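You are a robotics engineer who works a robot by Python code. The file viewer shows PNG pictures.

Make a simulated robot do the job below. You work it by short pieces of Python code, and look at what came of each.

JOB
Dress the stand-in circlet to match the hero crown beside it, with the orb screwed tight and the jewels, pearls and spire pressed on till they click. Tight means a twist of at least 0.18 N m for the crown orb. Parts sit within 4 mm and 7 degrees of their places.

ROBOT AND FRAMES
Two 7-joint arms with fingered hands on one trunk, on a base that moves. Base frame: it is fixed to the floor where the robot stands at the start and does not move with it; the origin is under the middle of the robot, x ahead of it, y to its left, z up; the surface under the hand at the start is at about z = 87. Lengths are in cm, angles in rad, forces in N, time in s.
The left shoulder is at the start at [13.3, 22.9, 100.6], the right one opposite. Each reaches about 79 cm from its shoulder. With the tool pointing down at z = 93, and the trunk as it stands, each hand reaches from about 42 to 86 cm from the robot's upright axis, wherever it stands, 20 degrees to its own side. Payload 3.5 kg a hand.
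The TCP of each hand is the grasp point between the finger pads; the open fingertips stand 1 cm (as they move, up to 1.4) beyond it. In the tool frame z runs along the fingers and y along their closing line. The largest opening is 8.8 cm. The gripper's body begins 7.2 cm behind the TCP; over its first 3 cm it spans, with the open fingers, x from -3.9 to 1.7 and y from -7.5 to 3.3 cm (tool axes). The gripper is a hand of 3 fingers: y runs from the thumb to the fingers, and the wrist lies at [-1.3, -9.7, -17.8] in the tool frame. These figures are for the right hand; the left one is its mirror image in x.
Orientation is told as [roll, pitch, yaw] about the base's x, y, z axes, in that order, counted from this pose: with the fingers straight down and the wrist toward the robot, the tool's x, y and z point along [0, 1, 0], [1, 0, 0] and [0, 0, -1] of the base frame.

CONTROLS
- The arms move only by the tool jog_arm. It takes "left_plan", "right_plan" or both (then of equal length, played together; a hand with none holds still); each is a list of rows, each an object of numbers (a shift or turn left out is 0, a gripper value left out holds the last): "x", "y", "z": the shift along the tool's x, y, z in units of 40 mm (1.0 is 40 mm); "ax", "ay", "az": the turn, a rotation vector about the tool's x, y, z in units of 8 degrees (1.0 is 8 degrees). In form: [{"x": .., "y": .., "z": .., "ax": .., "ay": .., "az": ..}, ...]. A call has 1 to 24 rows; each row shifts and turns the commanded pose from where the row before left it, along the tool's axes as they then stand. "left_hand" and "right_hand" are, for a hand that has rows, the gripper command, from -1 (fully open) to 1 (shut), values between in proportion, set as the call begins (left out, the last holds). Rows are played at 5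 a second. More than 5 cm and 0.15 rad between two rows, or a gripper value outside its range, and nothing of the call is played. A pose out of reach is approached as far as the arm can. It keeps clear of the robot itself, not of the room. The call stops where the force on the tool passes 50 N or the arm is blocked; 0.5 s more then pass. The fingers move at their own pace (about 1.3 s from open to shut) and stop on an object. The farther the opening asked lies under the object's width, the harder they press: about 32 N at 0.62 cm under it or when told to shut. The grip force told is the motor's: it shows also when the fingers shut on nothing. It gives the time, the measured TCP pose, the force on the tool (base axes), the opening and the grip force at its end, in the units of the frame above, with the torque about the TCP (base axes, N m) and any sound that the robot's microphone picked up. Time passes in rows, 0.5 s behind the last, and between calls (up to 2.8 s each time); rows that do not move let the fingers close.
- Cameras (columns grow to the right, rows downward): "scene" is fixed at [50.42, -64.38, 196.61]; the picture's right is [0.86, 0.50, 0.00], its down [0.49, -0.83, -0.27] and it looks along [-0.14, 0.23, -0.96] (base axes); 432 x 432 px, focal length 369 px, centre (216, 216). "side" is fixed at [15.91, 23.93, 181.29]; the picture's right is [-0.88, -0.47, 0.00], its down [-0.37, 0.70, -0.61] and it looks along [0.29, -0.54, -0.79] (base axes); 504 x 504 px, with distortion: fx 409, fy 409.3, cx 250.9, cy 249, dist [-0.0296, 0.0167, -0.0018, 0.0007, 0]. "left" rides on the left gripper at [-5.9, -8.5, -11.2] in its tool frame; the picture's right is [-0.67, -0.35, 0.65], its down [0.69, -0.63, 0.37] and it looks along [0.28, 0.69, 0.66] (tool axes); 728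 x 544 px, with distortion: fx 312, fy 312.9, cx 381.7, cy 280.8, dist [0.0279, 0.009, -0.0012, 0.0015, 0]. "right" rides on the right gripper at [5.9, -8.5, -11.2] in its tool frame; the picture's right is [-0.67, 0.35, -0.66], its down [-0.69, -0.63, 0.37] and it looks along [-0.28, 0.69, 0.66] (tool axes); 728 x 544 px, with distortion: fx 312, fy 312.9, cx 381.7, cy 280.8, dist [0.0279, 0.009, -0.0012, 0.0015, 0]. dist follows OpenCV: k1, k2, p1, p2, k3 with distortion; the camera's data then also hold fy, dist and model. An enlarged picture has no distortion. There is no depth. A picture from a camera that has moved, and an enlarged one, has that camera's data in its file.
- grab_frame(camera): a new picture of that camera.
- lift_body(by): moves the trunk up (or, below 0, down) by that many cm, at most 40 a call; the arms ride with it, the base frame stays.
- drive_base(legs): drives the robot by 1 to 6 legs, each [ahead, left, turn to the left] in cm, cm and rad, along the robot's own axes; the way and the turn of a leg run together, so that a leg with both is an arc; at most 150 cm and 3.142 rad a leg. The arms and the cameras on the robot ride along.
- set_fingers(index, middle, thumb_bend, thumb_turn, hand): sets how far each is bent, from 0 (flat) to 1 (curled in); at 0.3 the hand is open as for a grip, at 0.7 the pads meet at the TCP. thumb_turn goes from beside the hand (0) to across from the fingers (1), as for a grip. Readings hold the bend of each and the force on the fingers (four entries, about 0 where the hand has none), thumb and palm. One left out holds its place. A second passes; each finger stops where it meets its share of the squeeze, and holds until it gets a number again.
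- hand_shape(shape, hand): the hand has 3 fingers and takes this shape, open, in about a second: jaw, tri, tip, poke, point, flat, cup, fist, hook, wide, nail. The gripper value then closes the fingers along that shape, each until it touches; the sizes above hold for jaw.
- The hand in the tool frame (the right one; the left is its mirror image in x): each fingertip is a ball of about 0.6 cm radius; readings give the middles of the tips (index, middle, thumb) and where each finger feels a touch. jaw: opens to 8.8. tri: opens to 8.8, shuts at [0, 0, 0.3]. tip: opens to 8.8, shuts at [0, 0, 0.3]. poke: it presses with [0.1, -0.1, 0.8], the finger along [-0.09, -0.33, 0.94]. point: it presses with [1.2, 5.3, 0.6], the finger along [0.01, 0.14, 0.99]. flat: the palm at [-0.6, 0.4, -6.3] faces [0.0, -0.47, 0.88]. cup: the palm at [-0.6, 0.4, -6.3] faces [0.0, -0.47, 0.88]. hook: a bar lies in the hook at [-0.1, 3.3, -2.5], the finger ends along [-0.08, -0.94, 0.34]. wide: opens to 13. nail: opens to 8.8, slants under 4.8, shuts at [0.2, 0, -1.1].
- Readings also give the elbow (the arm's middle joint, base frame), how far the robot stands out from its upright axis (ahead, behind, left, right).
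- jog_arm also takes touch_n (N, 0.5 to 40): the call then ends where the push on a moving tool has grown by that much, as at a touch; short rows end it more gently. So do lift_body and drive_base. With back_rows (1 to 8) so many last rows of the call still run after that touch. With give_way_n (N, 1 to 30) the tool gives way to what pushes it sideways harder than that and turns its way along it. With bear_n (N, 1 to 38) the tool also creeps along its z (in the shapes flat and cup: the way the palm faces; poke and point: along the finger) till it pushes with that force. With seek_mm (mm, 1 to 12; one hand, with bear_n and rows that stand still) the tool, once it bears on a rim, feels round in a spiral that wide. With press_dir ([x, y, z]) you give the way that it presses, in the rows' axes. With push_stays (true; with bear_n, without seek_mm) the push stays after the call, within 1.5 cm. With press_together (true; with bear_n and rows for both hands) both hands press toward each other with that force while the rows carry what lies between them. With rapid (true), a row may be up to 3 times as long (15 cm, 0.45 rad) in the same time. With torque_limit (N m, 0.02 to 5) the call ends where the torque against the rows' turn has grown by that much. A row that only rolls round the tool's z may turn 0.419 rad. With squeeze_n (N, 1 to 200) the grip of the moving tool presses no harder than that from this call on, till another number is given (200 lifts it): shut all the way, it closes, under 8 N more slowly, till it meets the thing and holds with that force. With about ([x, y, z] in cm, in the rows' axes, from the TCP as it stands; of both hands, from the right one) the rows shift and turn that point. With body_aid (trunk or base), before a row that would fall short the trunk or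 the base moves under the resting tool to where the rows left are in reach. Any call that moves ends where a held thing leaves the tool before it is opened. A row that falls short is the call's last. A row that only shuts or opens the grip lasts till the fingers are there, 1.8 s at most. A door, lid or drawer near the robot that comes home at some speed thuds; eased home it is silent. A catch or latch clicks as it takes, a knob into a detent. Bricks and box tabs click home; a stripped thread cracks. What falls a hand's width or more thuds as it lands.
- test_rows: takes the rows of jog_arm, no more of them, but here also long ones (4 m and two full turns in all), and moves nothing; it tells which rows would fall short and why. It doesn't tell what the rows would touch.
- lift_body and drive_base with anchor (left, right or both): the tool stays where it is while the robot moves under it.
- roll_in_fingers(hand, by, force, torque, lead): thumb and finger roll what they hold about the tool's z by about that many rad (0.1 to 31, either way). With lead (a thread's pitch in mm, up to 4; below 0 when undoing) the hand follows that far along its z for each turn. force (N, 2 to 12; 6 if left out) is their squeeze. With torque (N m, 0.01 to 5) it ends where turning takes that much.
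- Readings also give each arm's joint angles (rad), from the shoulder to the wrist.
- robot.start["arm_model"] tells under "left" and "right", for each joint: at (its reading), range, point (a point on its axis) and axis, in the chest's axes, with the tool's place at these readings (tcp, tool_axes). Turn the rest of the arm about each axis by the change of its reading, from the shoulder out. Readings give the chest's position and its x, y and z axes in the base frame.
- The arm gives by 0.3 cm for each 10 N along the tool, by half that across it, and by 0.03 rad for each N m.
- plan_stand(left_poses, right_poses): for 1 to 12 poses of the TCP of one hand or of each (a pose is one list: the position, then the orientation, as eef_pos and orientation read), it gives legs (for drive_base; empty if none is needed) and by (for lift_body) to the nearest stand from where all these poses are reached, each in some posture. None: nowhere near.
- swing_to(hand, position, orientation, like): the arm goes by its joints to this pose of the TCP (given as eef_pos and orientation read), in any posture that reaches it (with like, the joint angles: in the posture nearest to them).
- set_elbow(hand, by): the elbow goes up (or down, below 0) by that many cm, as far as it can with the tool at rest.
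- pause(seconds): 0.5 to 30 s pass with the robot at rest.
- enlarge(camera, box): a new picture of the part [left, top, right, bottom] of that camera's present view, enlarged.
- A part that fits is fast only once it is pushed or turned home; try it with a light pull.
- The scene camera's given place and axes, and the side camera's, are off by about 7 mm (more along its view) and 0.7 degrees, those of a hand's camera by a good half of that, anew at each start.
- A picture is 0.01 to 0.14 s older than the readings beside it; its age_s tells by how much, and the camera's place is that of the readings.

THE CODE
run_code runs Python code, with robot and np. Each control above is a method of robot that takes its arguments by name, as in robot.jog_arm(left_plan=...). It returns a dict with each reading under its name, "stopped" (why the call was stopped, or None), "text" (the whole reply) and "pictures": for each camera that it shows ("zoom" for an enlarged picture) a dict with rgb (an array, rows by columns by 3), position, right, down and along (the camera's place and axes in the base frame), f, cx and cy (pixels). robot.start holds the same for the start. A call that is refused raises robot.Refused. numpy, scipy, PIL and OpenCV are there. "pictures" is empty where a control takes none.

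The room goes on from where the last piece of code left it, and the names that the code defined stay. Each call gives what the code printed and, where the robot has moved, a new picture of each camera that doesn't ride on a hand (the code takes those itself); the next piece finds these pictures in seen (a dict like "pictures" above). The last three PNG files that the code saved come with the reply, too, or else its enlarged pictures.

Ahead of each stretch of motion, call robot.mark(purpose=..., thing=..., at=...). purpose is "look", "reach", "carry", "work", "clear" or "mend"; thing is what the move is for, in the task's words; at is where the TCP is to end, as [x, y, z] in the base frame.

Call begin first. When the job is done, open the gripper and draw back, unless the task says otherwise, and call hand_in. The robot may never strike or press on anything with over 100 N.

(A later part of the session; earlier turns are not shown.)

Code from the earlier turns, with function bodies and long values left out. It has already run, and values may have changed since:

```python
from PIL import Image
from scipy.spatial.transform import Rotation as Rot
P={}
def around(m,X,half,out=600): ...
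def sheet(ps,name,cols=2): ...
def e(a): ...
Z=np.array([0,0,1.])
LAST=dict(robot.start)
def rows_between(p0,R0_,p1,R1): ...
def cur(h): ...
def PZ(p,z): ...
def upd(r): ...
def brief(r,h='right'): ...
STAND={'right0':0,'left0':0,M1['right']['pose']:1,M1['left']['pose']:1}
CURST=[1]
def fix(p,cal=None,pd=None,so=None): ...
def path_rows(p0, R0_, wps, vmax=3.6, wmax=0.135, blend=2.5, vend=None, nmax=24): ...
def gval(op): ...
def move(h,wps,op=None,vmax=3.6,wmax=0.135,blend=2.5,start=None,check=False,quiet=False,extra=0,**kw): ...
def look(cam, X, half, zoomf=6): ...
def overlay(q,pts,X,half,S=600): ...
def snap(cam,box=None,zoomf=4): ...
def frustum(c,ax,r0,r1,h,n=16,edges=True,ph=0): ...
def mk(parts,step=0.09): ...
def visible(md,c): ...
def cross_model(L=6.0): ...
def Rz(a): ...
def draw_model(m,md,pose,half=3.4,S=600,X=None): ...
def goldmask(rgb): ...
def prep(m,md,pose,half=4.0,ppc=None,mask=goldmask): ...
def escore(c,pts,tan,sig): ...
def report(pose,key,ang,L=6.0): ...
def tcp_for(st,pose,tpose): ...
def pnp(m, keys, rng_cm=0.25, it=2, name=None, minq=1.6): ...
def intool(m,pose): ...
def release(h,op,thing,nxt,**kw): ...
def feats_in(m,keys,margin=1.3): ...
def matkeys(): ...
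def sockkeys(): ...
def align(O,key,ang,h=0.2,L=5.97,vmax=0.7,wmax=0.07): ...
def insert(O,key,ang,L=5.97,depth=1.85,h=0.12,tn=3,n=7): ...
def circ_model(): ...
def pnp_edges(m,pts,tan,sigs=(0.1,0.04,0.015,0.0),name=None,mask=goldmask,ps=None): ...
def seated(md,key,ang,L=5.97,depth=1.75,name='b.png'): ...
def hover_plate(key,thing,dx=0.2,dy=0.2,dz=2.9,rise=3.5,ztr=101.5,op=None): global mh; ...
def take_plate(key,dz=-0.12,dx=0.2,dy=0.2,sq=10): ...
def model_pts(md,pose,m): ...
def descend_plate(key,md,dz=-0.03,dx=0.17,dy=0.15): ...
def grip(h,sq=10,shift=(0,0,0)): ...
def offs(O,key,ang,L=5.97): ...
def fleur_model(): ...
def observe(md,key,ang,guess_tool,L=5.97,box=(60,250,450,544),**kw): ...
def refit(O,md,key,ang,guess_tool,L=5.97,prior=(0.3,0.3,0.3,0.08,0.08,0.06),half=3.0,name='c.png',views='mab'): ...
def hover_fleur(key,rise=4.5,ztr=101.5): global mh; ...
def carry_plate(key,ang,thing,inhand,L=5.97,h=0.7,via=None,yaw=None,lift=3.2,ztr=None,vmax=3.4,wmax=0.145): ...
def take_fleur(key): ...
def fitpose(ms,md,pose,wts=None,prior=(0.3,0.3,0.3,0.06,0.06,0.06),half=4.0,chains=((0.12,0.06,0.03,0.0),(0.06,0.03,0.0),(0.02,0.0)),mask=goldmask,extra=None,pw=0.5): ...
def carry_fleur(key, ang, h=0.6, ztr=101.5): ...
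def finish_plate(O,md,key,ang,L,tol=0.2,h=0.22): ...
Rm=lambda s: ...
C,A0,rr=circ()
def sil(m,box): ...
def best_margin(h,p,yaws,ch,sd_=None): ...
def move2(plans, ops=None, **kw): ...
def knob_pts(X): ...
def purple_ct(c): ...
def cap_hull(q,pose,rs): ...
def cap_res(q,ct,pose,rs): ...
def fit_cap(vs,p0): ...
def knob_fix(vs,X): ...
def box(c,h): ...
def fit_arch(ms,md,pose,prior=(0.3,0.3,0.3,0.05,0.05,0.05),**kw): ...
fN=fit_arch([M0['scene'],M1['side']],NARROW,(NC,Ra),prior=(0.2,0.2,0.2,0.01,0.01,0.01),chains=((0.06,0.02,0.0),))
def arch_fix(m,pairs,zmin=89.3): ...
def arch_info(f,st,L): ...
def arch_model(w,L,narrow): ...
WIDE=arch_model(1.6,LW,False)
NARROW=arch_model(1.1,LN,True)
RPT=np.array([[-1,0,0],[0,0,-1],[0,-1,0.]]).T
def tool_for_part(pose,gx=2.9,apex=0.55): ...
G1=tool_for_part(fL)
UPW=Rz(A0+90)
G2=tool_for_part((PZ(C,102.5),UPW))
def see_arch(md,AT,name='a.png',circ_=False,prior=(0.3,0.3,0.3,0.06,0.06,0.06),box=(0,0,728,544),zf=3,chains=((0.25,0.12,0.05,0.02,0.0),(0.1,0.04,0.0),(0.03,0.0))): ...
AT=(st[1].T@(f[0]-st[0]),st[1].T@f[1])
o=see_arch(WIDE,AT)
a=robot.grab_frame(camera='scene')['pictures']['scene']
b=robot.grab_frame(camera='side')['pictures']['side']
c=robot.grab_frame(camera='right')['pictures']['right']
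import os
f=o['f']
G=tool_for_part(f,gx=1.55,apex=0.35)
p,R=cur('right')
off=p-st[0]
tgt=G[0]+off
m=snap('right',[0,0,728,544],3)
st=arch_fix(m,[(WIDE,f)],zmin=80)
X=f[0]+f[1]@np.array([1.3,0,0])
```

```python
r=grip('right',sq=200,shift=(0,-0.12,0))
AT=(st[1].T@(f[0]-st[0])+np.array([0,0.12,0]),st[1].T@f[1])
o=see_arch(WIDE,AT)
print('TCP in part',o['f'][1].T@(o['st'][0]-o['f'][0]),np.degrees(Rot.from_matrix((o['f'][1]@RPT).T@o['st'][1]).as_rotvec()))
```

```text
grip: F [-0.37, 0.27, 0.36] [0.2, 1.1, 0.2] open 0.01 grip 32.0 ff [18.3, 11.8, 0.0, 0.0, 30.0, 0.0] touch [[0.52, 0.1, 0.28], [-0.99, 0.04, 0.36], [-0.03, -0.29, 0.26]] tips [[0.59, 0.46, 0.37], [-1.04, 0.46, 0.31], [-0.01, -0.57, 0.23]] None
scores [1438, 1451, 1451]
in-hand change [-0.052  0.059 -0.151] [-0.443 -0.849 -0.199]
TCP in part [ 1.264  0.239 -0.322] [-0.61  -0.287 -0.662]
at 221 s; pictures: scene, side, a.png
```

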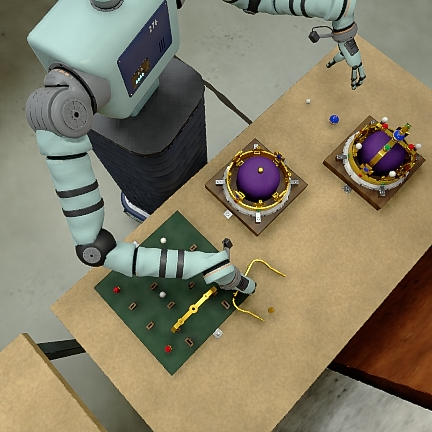

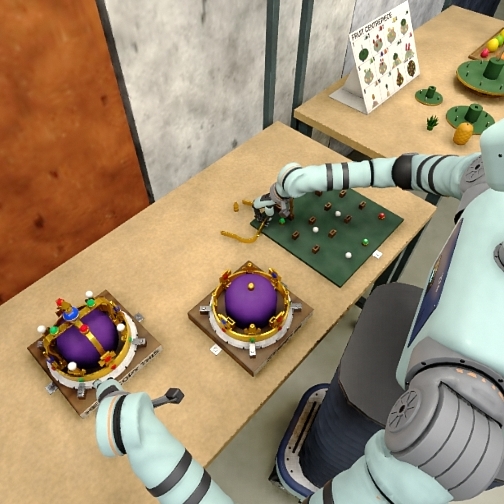

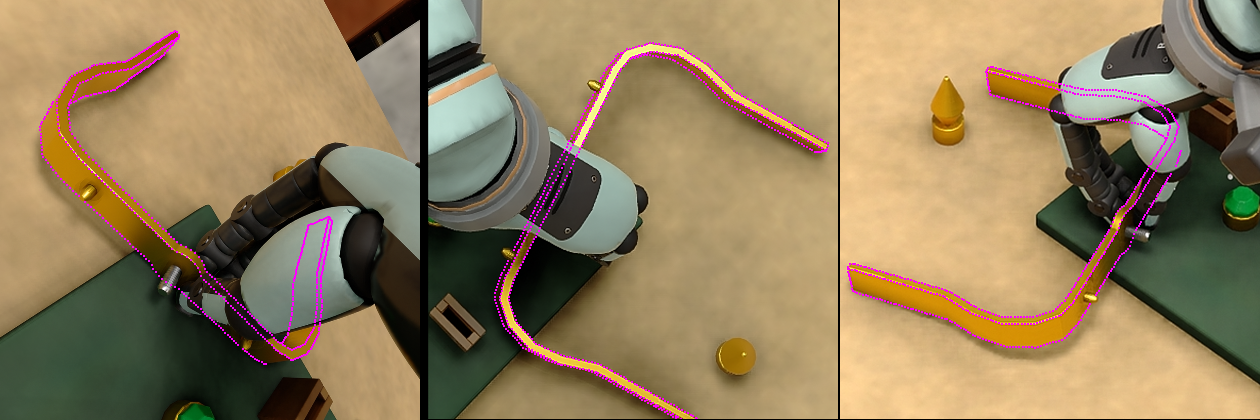

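```python
AT=o['tool']; p,R=cur('right')
robot.mark(purpose='carry',thing='wide arch',at=[float(v) for v in p+Z*5])
r=move('right',[(p+Z*5,R)],vmax=1.3)
print(r['right_finger forces'],r.get('right_touch'))
o=see_arch(WIDE,AT,prior=(0.3,0.3,0.3,0.15,0.15,0.15))
print('TCP in part',o['f'][1].T@(o['st'][0]-o['f'][0]),np.degrees(Rot.from_matrix((o['f'][1]@RPT).T@o['st'][1]).as_rotvec()))
```

```text
t 222.1 stopped: None | pos [51.11, -51.19, 93.29] rpy [-0.06  6.93  2.92] F [0.2, 0.1, -1.6] T [-0.02, 0.03, -0.02] open 0.01 grip 32.3
    right_touch : [[0.55, 0.23, 0.18], [-1.06, 0.0, 0.32], [-0.06, -0.2, 0.14]]
    right joints allow a turn about the tool's z of : [2.094, -1.571]
   rows 6 err [-0.2  -0.05  0.  ] deg [-0.    0.06  0.  ] q [0.553, 0.859, -0.642, 1.546, 1.086, -1.271, 0.908] tips [[0.5, 0.54, 0.33], [-0.94, 0.39, 0.34], [0.11, -0.5, 0.2]]
[21.0, 11.1, 0.1, 0.0, 31.5, 0.1] [[0.55, 0.23, 0.18], [-1.06, 0.0, 0.32], [-0.06, -0.2, 0.14]]
scores [1293, 1293, 1293]
in-hand change [0.079 0.33  0.044] [-12.73   -4.978   1.445]
TCP in part [ 1.351  0.25  -0.051] [-13.361   1.112  -5.599]
at 222 s; pictures: scene, side, a.png
```

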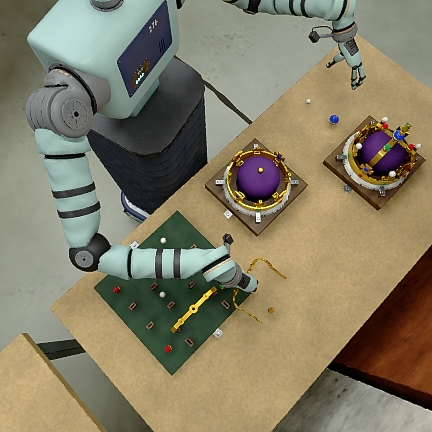

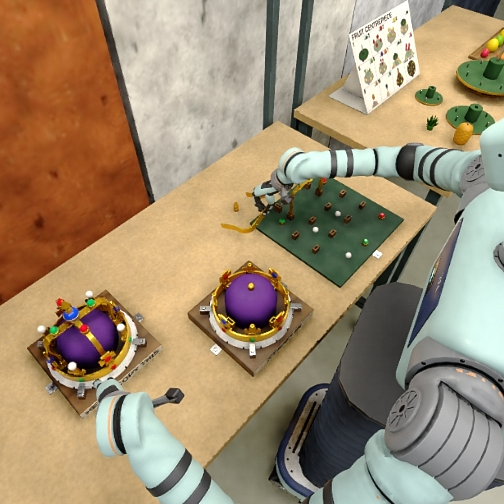

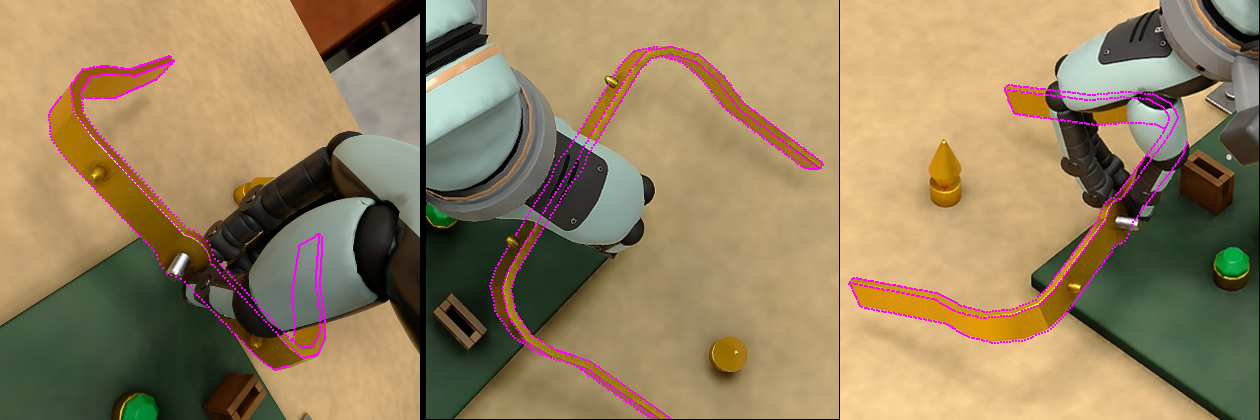

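```python
AT=o['tool']; f=o['f']; st=o['st']
p,R=cur('right')
Gm=tcp_for(st,f,(PZ(C,113.5),UPW))
Gn=tool_for_part((PZ(C,113.5),UPW),gx=1.55,apex=0.35)
print(Gm,Gn)
Rt=Rot.from_rotvec(0.6*Rot.from_matrix(Gm[1]@Gn[1].T).as_rotvec()).as_matrix()@Gn[1]
print('angle',np.degrees(Rot.from_matrix(Rt@R.T).magnitude()),np.degrees(Rot.from_matrix(Rt@R.T).as_rotvec()))
def slerp(Ra_,Rb_,t): return Rot.from_rotvec(t*Rot.from_matrix(Rb_@Ra_.T).as_rotvec()).as_matrix()@Ra_
obs=np.vstack([NARROW['pts']@fN[1].T+fN[0], np.array([C+9*e(a)*1+Z*z for a in range(0,360,10) for z in (0,2,4.6)]), [PZ(C,101.1)], np.array([PZ(C,99)+4*e(a) for a in range(0,360,30)]),[[62.4,-53.1,90]],np.array([[69,4.6,0]+9.5*e(a)+Z*z for a in range(0,360,10) for z in (93,99,103)])])
handp=np.array([[x,y,z] for x in(-2.4,2) for y in (-5.7,0,3.5) for z in (-10,-6,-3)]+[[5.9+i,-8.5+j,-11.2+k] for i in(-2,2) for j in(-2,2) for k in (-2,2)]+[[-1.3+i,-9.7+j,-17.8] for i in(-4,4) for j in (-4,4)])
from scipy.spatial import cKDTree
T_=cKDTree(obs)
wps=[(p+np.array([0,3,12]),slerp(R,Rt,0.22)),(Gm[0]*0.6+p*0.4+np.array([3,0,7]),slerp(R,Rt,0.6)),(Gm[0],Rt)]
rows,poses=path_rows(p,R,wps,3.6,0.147,4)
for i,(pp,RR) in enumerate(poses):
    ap=(WIDE['pts']@AT[1].T+AT[0])@RR.T+pp; hp=handp@RR.T+pp
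    print(i,pp.round(1),'arch minz %.1f clr %.1f | hand minz %.1f clr %.1f'%(ap[:,2].min(),T_.query(ap)[0].min(),hp[:,2].min(),T_.query(hp)[0].min()),'wrist',(pp+RR@[-1.3,-9.7,-17.8]).round(0),'g in tool',(RR.T@-Z).round(2))
print(robot.test_rows(right_plan=rows[:24])['text'])
```

```text
(array([ 40.43 , -20.543, 113.449]), array([[-0.261, -0.248,  0.933],
       [-0.96 , -0.032, -0.277],
       [ 0.099, -0.968, -0.23 ]])) (array([ 40.333, -20.518, 113.15 ]), array([[-0.255,  0.   ,  0.967],
       [-0.967,  0.   , -0.255],
       [ 0.   , -1.   ,  0.   ]]))
angle 167.69009516914468 [-101.686   14.964  132.499]
0 [ 51.1 -50.9  94.4] arch minz 88.9 clr 4.0 | hand minz 96.8 clr 3.4 wrist [ 44. -52. 113.] g in tool [0.04 0.13 0.99]
1 [ 51.1 -50.4  96.5] arch minz 90.4 clr 3.7 | hand minz 98.8 clr 5.0 wrist [ 44. -51. 116.] g in tool [0.1  0.15 0.98]
2 [ 51.1 -49.7  99.2] arch minz 92.2 clr 5.6 | hand minz 101.1 clr 7.5 wrist [ 44. -49. 118.] g in tool [0.18 0.18 0.97]
3 [ 51.1 -49.  101.9] arch minz 94.0 clr 8.4 | hand minz 103.5 clr 10.3 wrist [ 45. -48. 121.] g in tool [0.26 0.22 0.94]
4 [ 51.  -48.1 104.3] arch minz 95.5 clr 11.0 | hand minz 105.5 clr 13.1 wrist [ 45. -46. 123.] g in tool [0.33 0.27 0.91]
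5 [ 50.8 -46.6 105.9] arch minz 96.2 clr 10.0 | hand minz 106.6 clr 15.6 wrist [ 44. -44. 125.] g in tool [0.39 0.32 0.87]
6 [ 50.3 -44.7 106.9] arch minz 96.4 clr 8.4 | hand minz 107.2 clr 15.1 wrist [ 44. -41. 126.] g in tool [0.44 0.37 0.82]
7 [ 49.9 -42.7 107.8] arch minz 96.5 clr 7.0 | hand minz 107.7 clr 13.7 wrist [ 43. -38. 126.] g in tool [0.47 0.44 0.77]
8 [ 49.4 -40.7 108.8] arch minz 96.8 clr 5.3 | hand minz 108.1 clr 12.6 wrist [ 42. -35. 127.] g in tool [0.5  0.5  0.71]
9 [ 49.  -38.7 109.7] arch minz 97.1 clr 3.6 | hand minz 108.6 clr 11.8 wrist [ 41. -32. 127.] g in tool [0.51 0.56 0.65]
10 [ 48.6 -36.7 110.6] arch minz 97.5 clr 2.1 | hand minz 109.2 clr 11.6 wrist [ 40. -30. 128.] g in tool [0.51 0.63 0.59]
11 [ 48.1 -34.7 111.5] arch minz 98.1 clr 1.0 | hand minz 109.7 clr 11.7 wrist [ 39. -27. 128.] g in tool [0.5  0.69 0.53]
12 [ 47.5 -32.8 112.2] arch minz 98.5 clr 0.8 | hand minz 110.0 clr 11.9 wrist [ 38. -25. 128.] g in tool [0.48 0.75 0.46]
13 [ 46.7 -31.2 112.5] arch minz 98.7 clr 0.9 | hand minz 110.1 clr 11.0 wrist [ 36. -23. 128.] g in tool [0.44 0.8  0.4 ]
14 [ 45.8 -29.6 112.7] arch minz 98.9 clr 0.8 | hand minz 109.9 clr 10.3 wrist [ 35. -21. 128.] g in tool [0.39 0.85 0.35]
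15 [ 44.9 -28.1 112.8] arch minz 99.2 clr 1.3 | hand minz 109.9 clr 9.7 wrist [ 33. -20. 127.] g in tool [0.33 0.89 0.3 ]
16 [ 44.  -26.6 112.9] arch minz 99.6 clr 1.6 | hand minz 109.9 clr 9.3 wrist [ 32. -19. 127.] g in tool [0.27 0.93 0.25]
17 [ 43.1 -25.1 113.1] arch minz 100.1 clr 2.3 | hand minz 109.9 clr 9.2 wrist [ 30. -17. 126.] g in tool [0.19 0.96 0.21]
18 [ 42.2 -23.6 113.2] arch minz 100.7 clr 2.9 | hand minz 110.1 clr 9.3 wrist [ 28. -16. 126.] g in tool [0.11 0.98 0.18]
19 [ 41.3 -22.1 113.3] arch minz 101.4 clr 3.7 | hand minz 110.3 clr 9.7 wrist [ 27. -15. 126.] g in tool [0.03 0.99 0.15]
20 [ 40.7 -21.  113.4] arch minz 101.9 clr 4.1 | hand minz 110.3 clr 10.0 wrist [ 26. -15. 126.] g in tool [-0.03  0.99  0.14]
21 [ 40.4 -20.5 113.4] arch minz 102.2 clr 4.3 | hand minz 110.3 clr 10.2 wrist [ 25. -14. 125.] g in tool [-0.06  0.99  0.14]
every row is in reach
right fingertips at the last pose, as now bent (base frame): [[40.6, -21.0, 112.8], [41.1, -19.6, 112.8], [40.8, -20.6, 113.8]]
at 222 s; pictures: scene, side
```

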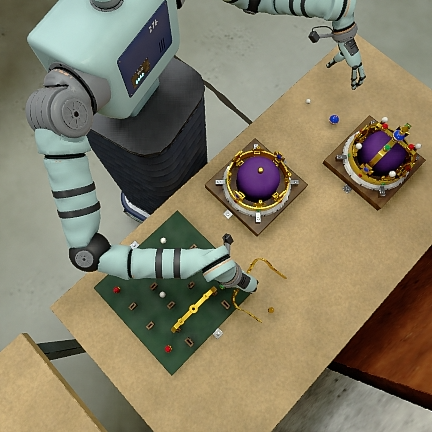

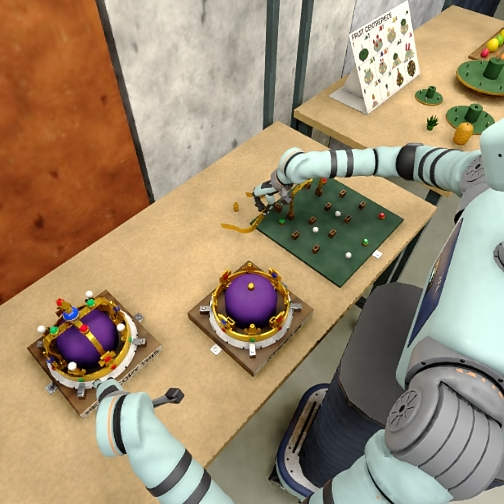

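```python
wps=[(p+np.array([0,1,15]),slerp(R,Rt,0.2)),(Gm[0]*0.5+p*0.5+np.array([3,0,15]),slerp(R,Rt,0.62)),(Gm[0]+Z*0.5,Rt)]
rows,poses=path_rows(p,R,wps,3.6,0.147,4)
cl=[]
for i,(pp,RR) in enumerate(poses):
    ap=(WIDE['pts']@AT[1].T+AT[0])@RR.T+pp; hp=handp@RR.T+pp
    cl.append((round(T_.query(ap)[0].min(),1),round(T_.query(hp)[0].min(),1)))
print(len(rows),cl)
t=robot.test_rows(right_plan=rows[:24])['text']; print(t)
if min(c[0] for c in cl)>3.2 and 'every row' in t and len(rows)<=24:
    robot.mark(purpose='carry',thing='wide arch',at=[float(v) for v in wps[-1][0]])
    r=move('right',wps,vmax=3.6,wmax=0.147,blend=4)
    print(r['right_finger forces'],r.get('right_touch'))
    o=see_arch(WIDE,AT,circ_=True,prior=(0.3,0.3,0.3,0.15,0.15,0.15))
    print('TCP in part',o['f'][1].T@(o['st'][0]-o['f'][0]),np.degrees(Rot.from_matrix((o['f'][1]@RPT).T@o['st'][1]).as_rotvec()))
```

```text
22 [(np.float64(4.2), np.float64(3.3)), (np.float64(4.9), np.float64(5.3)), (np.float64(7.0), np.float64(8.5)), (np.float64(9.8), np.float64(12.1)), (np.float64(12.4), np.float64(15.4)), (np.float64(12.9), np.float64(17.6)), (np.float64(11.7), np.float64(19.1)), (np.float64(10.2), np.float64(18.2)), (np.float64(8.8), np.float64(17.6)), (np.float64(7.8), np.float64(17.3)), (np.float64(7.3), np.float64(17.3)), (np.float64(7.1), np.float64(17.5)), (np.float64(7.2), np.float64(17.7)), (np.float64(6.9), np.float64(17.4)), (np.float64(6.0), np.float64(15.8)), (np.float64(5.3), np.float64(14.4)), (np.float64(4.9), np.float64(13.2)), (np.float64(4.6), np.float64(12.1)), (np.float64(4.5), np.float64(11.3)), (np.float64(4.7), np.float64(10.8)), (np.float64(4.8), np.float64(10.7)), (np.float64(4.7), np.float64(10.6))]
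every row is in reach
right fingertips at the last pose, as now bent (base frame): [[40.6, -21.0, 113.3], [41.1, -19.6, 113.3], [40.7, -20.6, 114.3]]
t 227.0 stopped: None | pos [40.38, -20.34, 113.94] rpy [  22.46   81.19 -172.57] F [-0.1, 0.5, -2.6] T [0.0, -0.01, -0.01] open 0.01 grip 31.8
    right_touch : [[0.47, 0.25, 0.21], [-0.91, 0.11, 0.32], [0.06, -0.22, 0.28]]
    right joints allow a turn about the tool's z of : [3.665, -1.047]
   rows 22 err [-0.05   0.203 -0.009] deg [0.08 0.13 0.37] q [1.595, 0.29, -1.503, 1.953, 1.808, -2.402, -0.047] tips [[0.5, 0.54, 0.33], [-0.95, 0.4, 0.4], [0.11, -0.5, 0.2]]
[20.6, 12.0, 0.1, 0.0, 30.8, 0.1] [[0.47, 0.25, 0.21], [-0.91, 0.11, 0.32], [0.06, -0.22, 0.28]]
pnp [-0.043  0.036 -0.024] [-0.1  0.6 -1.1] n 1536 score 867
scores [1259, 1259, 1259]
in-hand change [-0.008 -0.041 -0.1  ] [ 0.487 -0.59  -1.708]
TCP in part [ 1.33   0.201 -0.129] [-12.784  -0.495  -6.379]
at 227 s; pictures: scene, side, a.png
```

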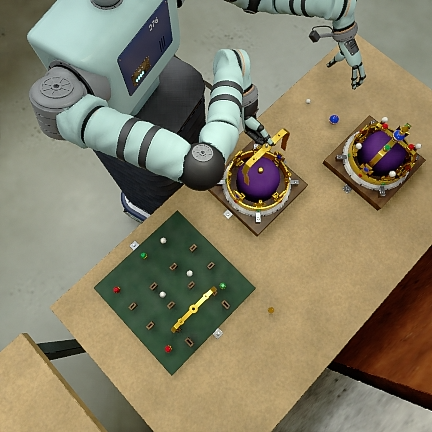

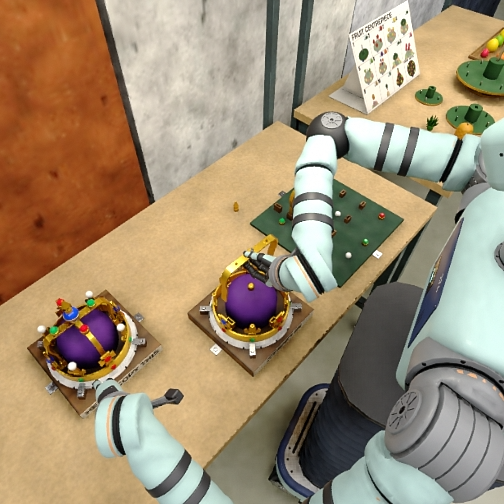

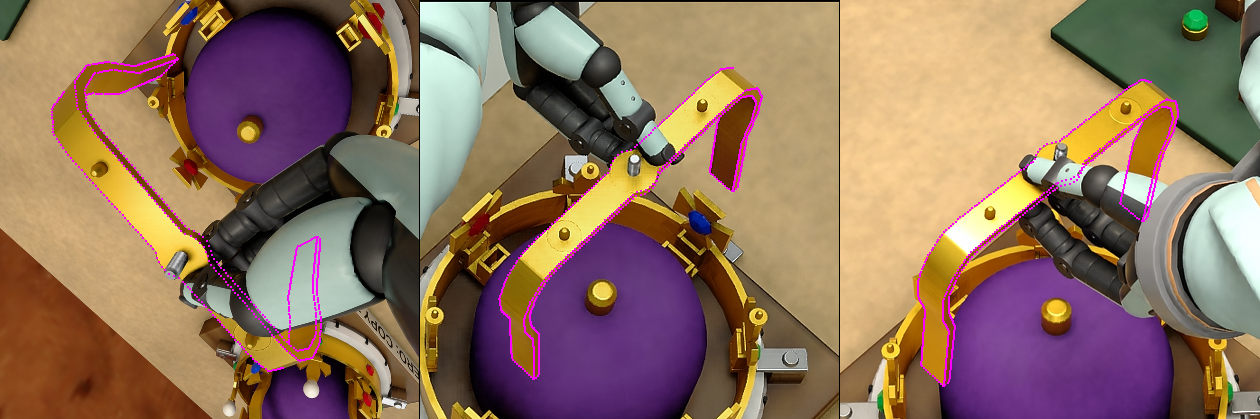

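```python
LW_=10.95
def tips_info(f,L,keys):
    p_,R_=f
    tp=[p_+R_@np.array([s*7.2,0,-L]) for s in (1,-1)]
    Rk=Rz(A0+90) if keys[0]=='I90' else Rz(A0)
    for t_ in tp:
        k=min(keys,key=lambda k:np.linalg.norm(P[k]-t_)); print(k,'tip-socket (along,across,z)',Rk.T@(t_-P[k]))
    Rq=Rk if (Rk[:,0]@R_[:,0])>0 else Rk@Rz(180)
    print('top-C',Rk.T@(p_-C),'z',p_[2],'rot',np.degrees(Rot.from_matrix(Rq.T@R_).as_rotvec()))
AT=o['tool']; f=o['f']; st=o['st']; tips_info(f,LW_,('I90','I270'))
print(P['I90'],P['I270'],C)
p,R=cur('right'); dp=p-st[0]; dR=R@st[1].T
CW=(P['I90']+P['I270'])/2
g1=tcp_for(st,f,(PZ(CW,111.0),UPW)); g2=tcp_for(st,f,(PZ(CW,C[2]+1.0+LW_),UPW))
wps=[(g1[0]+dp,dR@g1[1]),(g2[0]+dp,dR@g2[1])]
robot.mark(purpose='carry',thing='wide arch',at=[float(v) for v in wps[-1][0]])
r=move('right',wps,vmax=1.3,wmax=0.06,blend=1,check=True)
print(r['right_finger forces'],r.get('right_touch'))
o=see_arch(WIDE,AT,circ_=True,prior=(0.2,0.2,0.2,0.05,0.05,0.05)); tips_info(o['f'],LW_,('I90','I270'))
```

```text
I90 tip-socket (along,across,z) [ 0.675 -0.743  9.875]
I270 tip-socket (along,across,z) [ 0.671 -0.515  9.147]
top-C [ 0.135  0.225 20.414] z 113.93176256379913 rot [-4.454 -2.864 -1.019]
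[ 42.159 -14.961  93.517] [ 38.499 -28.863  93.517] [ 40.328 -21.913  93.517]
t 229.9 stopped: None | pos [40.53, -20.71, 105.41] rpy [  28.13   75.8  -166.16] F [0.0, -1.4, -3.0] T [-0.03, -0.02, -0.02] open 0.01 grip 32.2
    right_touch : [[0.54, 0.18, 0.22], [-0.85, -0.01, 0.28], [0.02, -0.23, 0.22]]
    right joints allow a turn about the tool's z of : [3.491, -1.222]
   rows 9 err [-0.001 -0.183 -0.013] deg [-0.46  0.04 -0.14] q [1.384, 0.241, -1.552, 1.845, 1.599, -2.328, -0.204] tips [[0.5, 0.54, 0.33], [-0.92, 0.3, 0.24], [0.11, -0.5, 0.2]]
[20.3, 13.5, 0.1, 0.0, 31.9, 0.0] [[0.54, 0.18, 0.22], [-0.85, -0.01, 0.28], [0.02, -0.23, 0.22]]
pnp [-0.069 -0.086  0.03 ] [4.4 1.7 2.9] n 1536 score 559
scores [1277, 1277, 1277]
in-hand change [-0.002  0.029  0.044] [ 1.133 -1.658  0.871]
I90 tip-socket (along,across,z) [0.047 0.242 1.343]
I270 tip-socket (along,across,z) [0.03  0.038 0.944]
top-C [-0.262 -0.035 12.088] z 105.60513862430395 rot [ 0.902 -1.582  0.823]
at 230 s; pictures: scene, side, a.png
```

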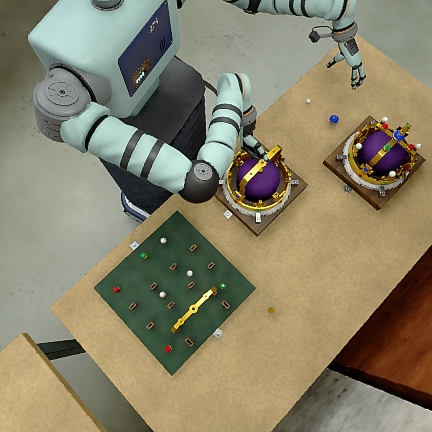

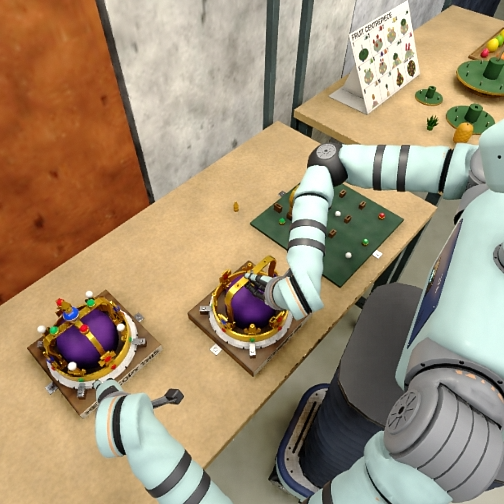

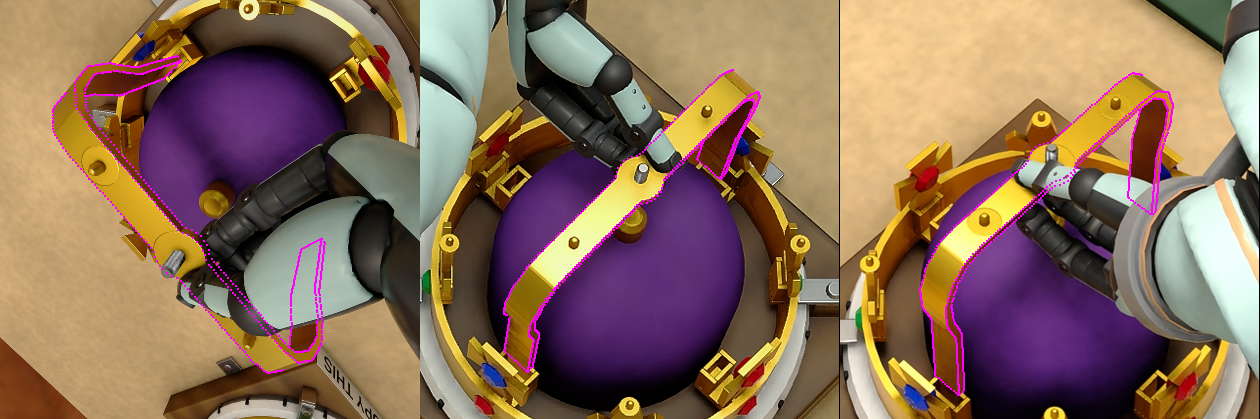

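```python
def sock_pts(k,w):
    a=A0+int(k[1:]); c=P[k]; u=e(a); v=e(a+90); pts=[]
    for t in np.linspace(-1,1,15):
        pts+= [c+u*0.285*s+v*w/2*t for s in(1,-1)]
    for t in np.linspace(-1,1,6):
        pts+= [c+u*0.285*t+v*w/2*s for s in(1,-1)]
    return np.array(pts)
def tipview(o,md,keys,w,name='b.png',half=1.9):
    ims=[]
    for k in keys:
        for v in (o['m'],o['a'],o['b']):
            q=fix(v); p_,R_=o['f']; vis=visible(md,R_.T@(q['position']-p_)); pts=md['pts'][vis]@R_.T+p_
            ims.append(overlay(q,np.vstack([pts,sock_pts(k,w)]),P[k]+Z*0.5,half,420)[0])
    sheet(ims,name,3)
tipview(o,WIDE,('I90','I270'),1.75)
```

```text
at 230 s; pictures: b.png
```

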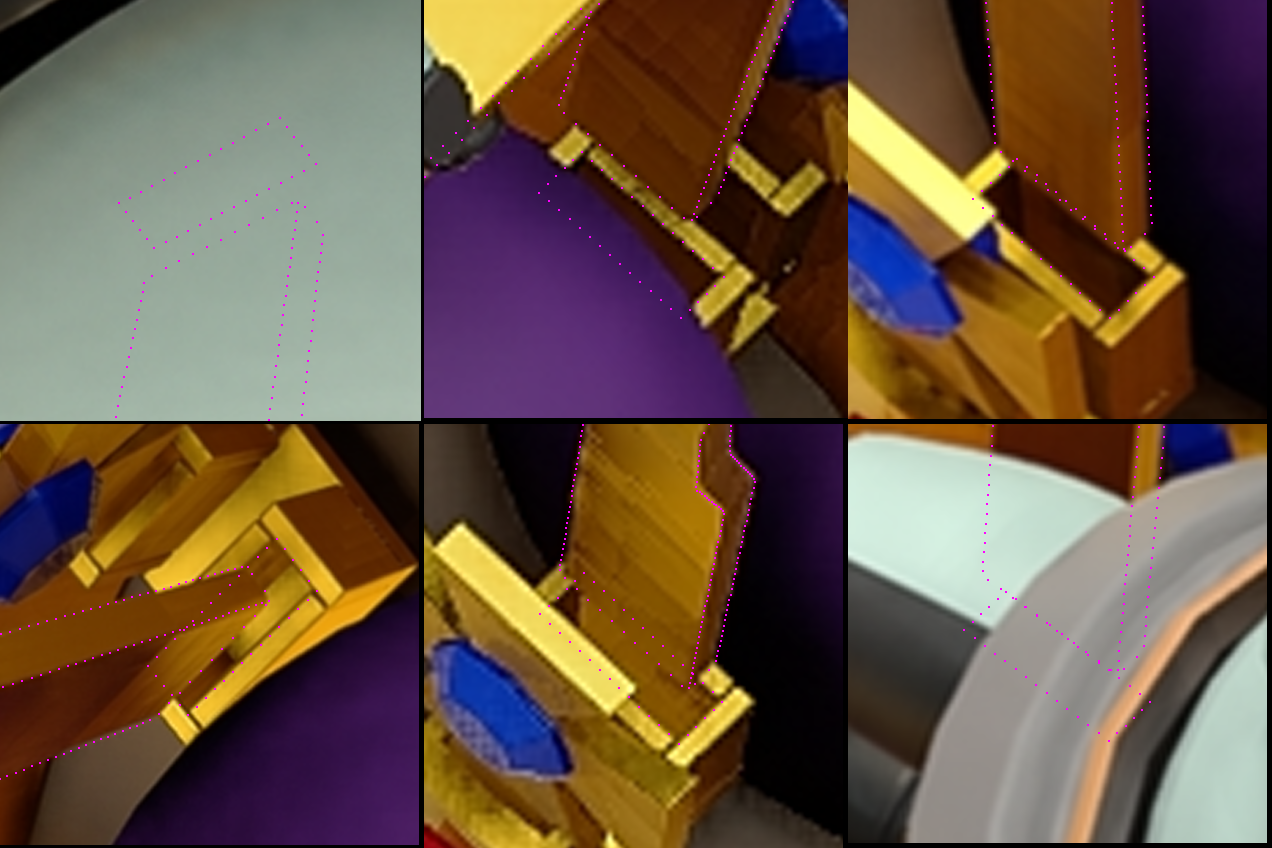

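```python
def goto_part(o,tpose,h='right'):
    st_,f_=o['st'],o['f']; p,R=cur(h); g=tcp_for(st_,f_,tpose); return g[0]+(p-st_[0]),(g[1]@st_[1].T)@R
AT=o['tool']
g=goto_part(o,(PZ(CW,C[2]+0.3+LW_),UPW))
r=move('right',[g],vmax=0.5,wmax=0.02,touch_n=4)
print(r['right_finger forces'],r.get('right_touch'))
o=see_arch(WIDE,AT,circ_=True,prior=(0.15,0.15,0.15,0.03,0.03,0.03),chains=((0.1,0.04,0.0),(0.03,0.0))); tips_info(o['f'],LW_,('I90','I270'))
tipview(o,WIDE,('I90','I270'),1.75)
```

```text
t 230.6 stopped: None | pos [40.86, -20.29, 104.58] rpy [  34.61   75.69 -161.  ] F [0.4, 0.0, -1.0] T [0.05, -0.03, -0.02] open 0.01 grip 32.0
    right_touch : [[0.49, 0.26, 0.3], [-0.8, 0.04, 0.3], [0.04, -0.23, 0.16]]
    right joints allow a turn about the tool's z of : [3.491, -1.222]
   rows 2 err [0.276 0.163 0.048] deg [ 0.2   0.12 -0.3 ] q [1.381, 0.204, -1.571, 1.785, 1.602, -2.334, -0.202] tips [[0.5, 0.54, 0.33], [-0.92, 0.3, 0.24], [0.11, -0.5, 0.2]]
[20.4, 13.2, 0.0, 0.1, 31.7, 0.0] [[0.49, 0.26, 0.3], [-0.8, 0.04, 0.3], [0.04, -0.23, 0.16]]
pnp [-0.166 -0.119  0.037] [4.3 3.1 1.5] n 1536 score 543
scores [1279, 1279]
in-hand change [0.013 0.004 0.002] [ 0.768 -0.908  0.157]
I90 tip-socket (along,across,z) [0.368 0.124 0.377]
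I270 tip-socket (along,across,z) [0.346 0.125 0.139]
top-C [ 0.177 -0.091 11.205] z 104.72210745314699 rot [ 1.122 -0.949  0.005]
at 231 s; pictures: scene, side, a.png, b.png
```

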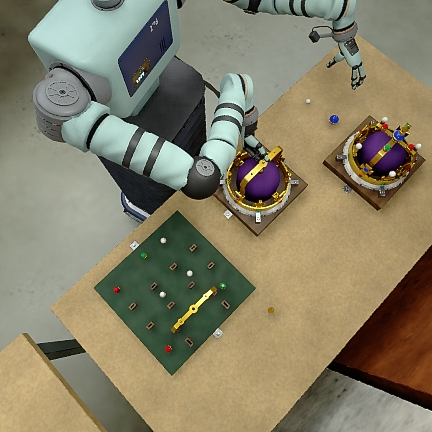

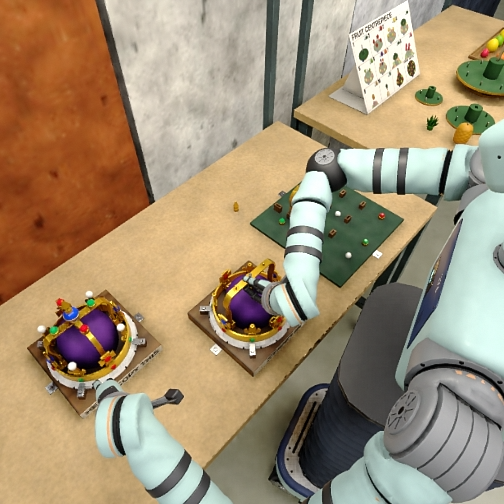

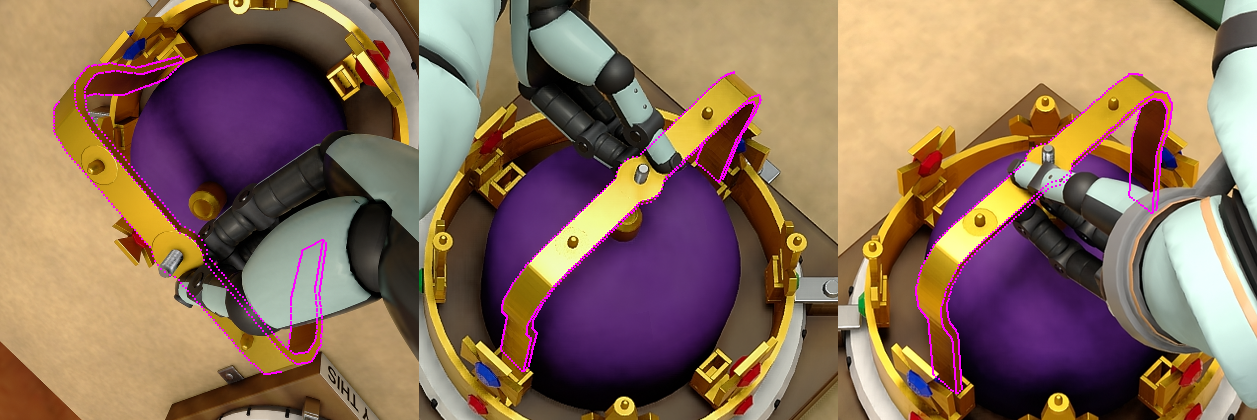

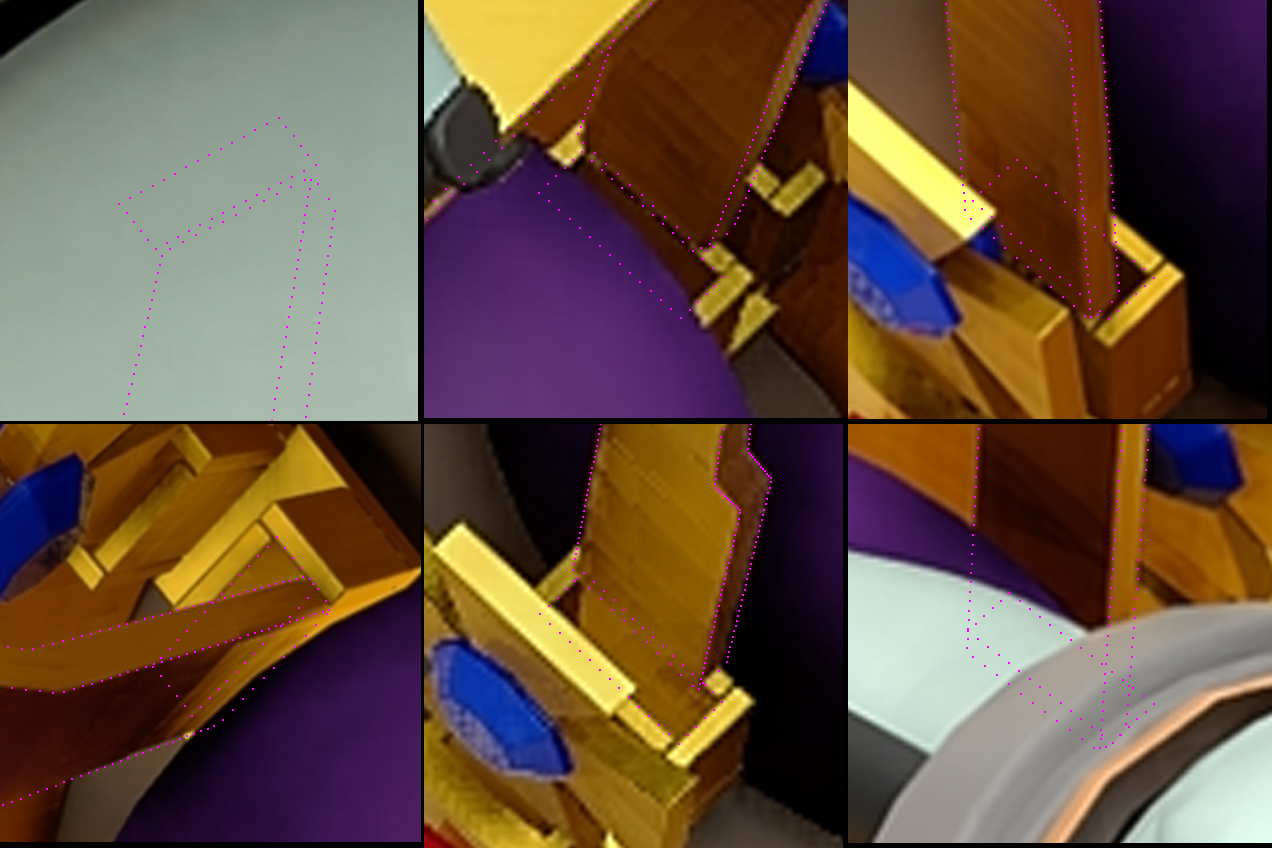

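```python
AT=o['tool']
g=goto_part(o,(PZ(CW,C[2]+0.25+LW_),UPW))
print(g[0]-cur('right')[0])
r=move('right',[g],vmax=0.3,wmax=0.02)
o=see_arch(WIDE,AT,circ_=True,prior=(0.15,0.15,0.15,0.03,0.03,0.03),chains=((0.1,0.04,0.0),(0.03,0.0))); tips_info(o['f'],LW_,('I90','I270'))
tipview(o,WIDE,('I90','I270'),1.75,name='a.png')
```

```text
[-0.13  -0.15  -0.031]
t 231.5 stopped: None | pos [40.44, -20.51, 104.51] rpy [  41.42   76.09 -154.35] F [0.1, -0.1, -2.1] T [0.04, 0.0, 0.01] open 0.01 grip 32.1
    right_touch : [[0.44, 0.17, 0.28], [-0.9, -0.04, 0.33], [-0.01, -0.24, 0.27]]
    right joints allow a turn about the tool's z of : [3.491, -1.047]
   rows 2 err [-0.29  -0.07  -0.039] deg [-0.18 -0.16  0.04] q [1.395, 0.194, -1.599, 1.785, 1.62, -2.354, -0.171] tips [[0.5, 0.54, 0.33], [-0.92, 0.3, 0.24], [0.08, -0.56, 0.26]]
pnp [-0.046 -0.15   0.018] [4.9 1.3 1.9] n 1536 score 572
scores [1288, 1288]
in-hand change [-0.008  0.004  0.009] [ 0.379 -0.502  0.322]
I90 tip-socket (along,across,z) [-0.002  0.14   0.275]
I270 tip-socket (along,across,z) [-0.026  0.051  0.152]
top-C [-0.107  0.062 11.163] z 104.68036701525193 rot [ 0.171 -0.493  0.352]
at 231 s; pictures: scene, side, a.png
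```

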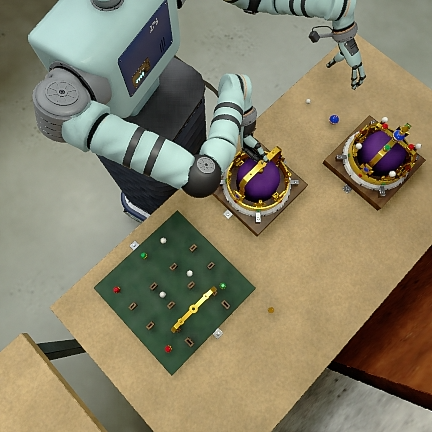

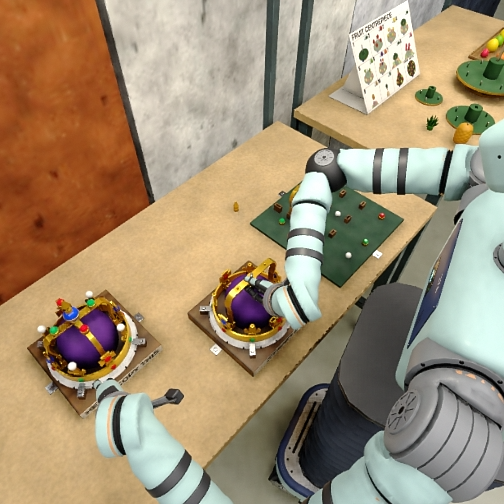

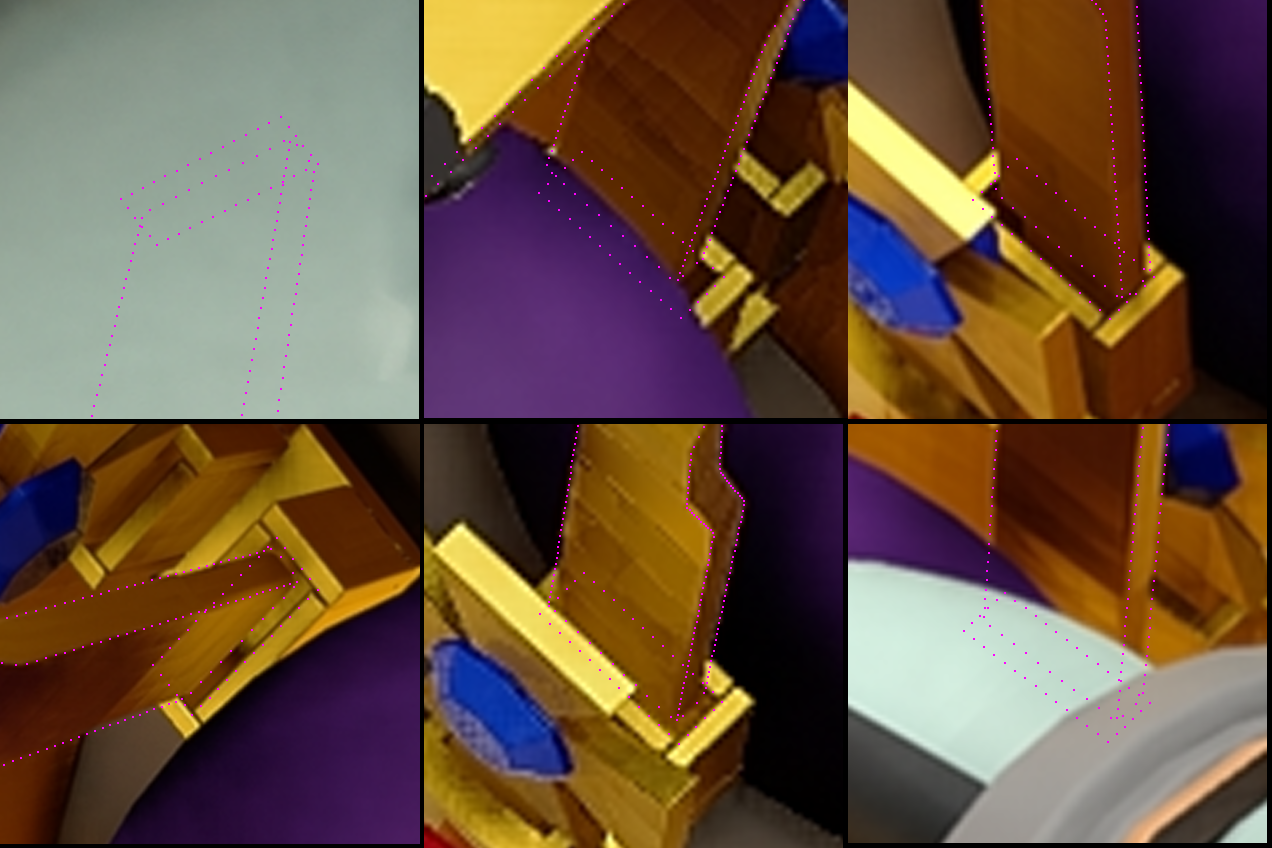

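```python
AT=o['tool']
p,R=cur('right')
v=e(A0+180)
R1=Rz(-0.3)@R
p1=p-0.10*v-Z*0.05
p2=p1-Z*1.35
robot.mark(purpose='carry',thing='wide arch',at=[float(x) for x in p2])
rows=[rows_between(p,R,p1,R1)]+[rows_between(p1,R1,p1-Z*d,R1) for d in (0.15,0.2,0.25,0.35,0.4)]
r=upd(robot.jog_arm(right_plan=rows,touch_n=4)); brief(r)
print(r['right_finger forces'],r.get('right_touch'))
o=see_arch(WIDE,AT,circ_=True,prior=(0.15,0.15,0.15,0.04,0.04,0.04),chains=((0.1,0.04,0.0),(0.03,0.0))); tips_info(o['f'],LW_,('I90','I270'))
tipview(o,WIDE,('I90','I270'),1.75)
```

```text
t 233.2 stopped: None | pos [40.69, -20.61, 103.05] rpy [  41.25   76.09 -154.47] F [0.2, 0.1, -2.2] T [0.02, -0.01, 0.0] open 0.01 grip 32.5
    right_touch : [[0.56, 0.23, 0.31], [-0.85, -0.01, 0.28], [-0.06, -0.18, 0.14]]
    right joints allow a turn about the tool's z of : [3.491, -1.047]
[20.7, 12.6, 0.0, 0.0, 31.6, 0.0] [[0.56, 0.23, 0.31], [-0.85, -0.01, 0.28], [-0.06, -0.18, 0.14]]
pnp [-0.064  0.034  0.016] [-0.3  3.3  1.9] n 1536 score 565
scores [1249, 1249]
in-hand change [ 0.01  -0.006 -0.017] [ 0.474 -0.136 -0.293]
I90 tip-socket (along,across,z) [ 0.076 -0.011 -1.205]
I270 tip-socket (along,across,z) [ 0.051 -0.02  -1.289]
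top-C [-0.    -0.153  9.702] z 103.21942091333584 rot [ 0.715 -0.338  0.035]
at 233 s; pictures: scene, side, a.png, b.png
```

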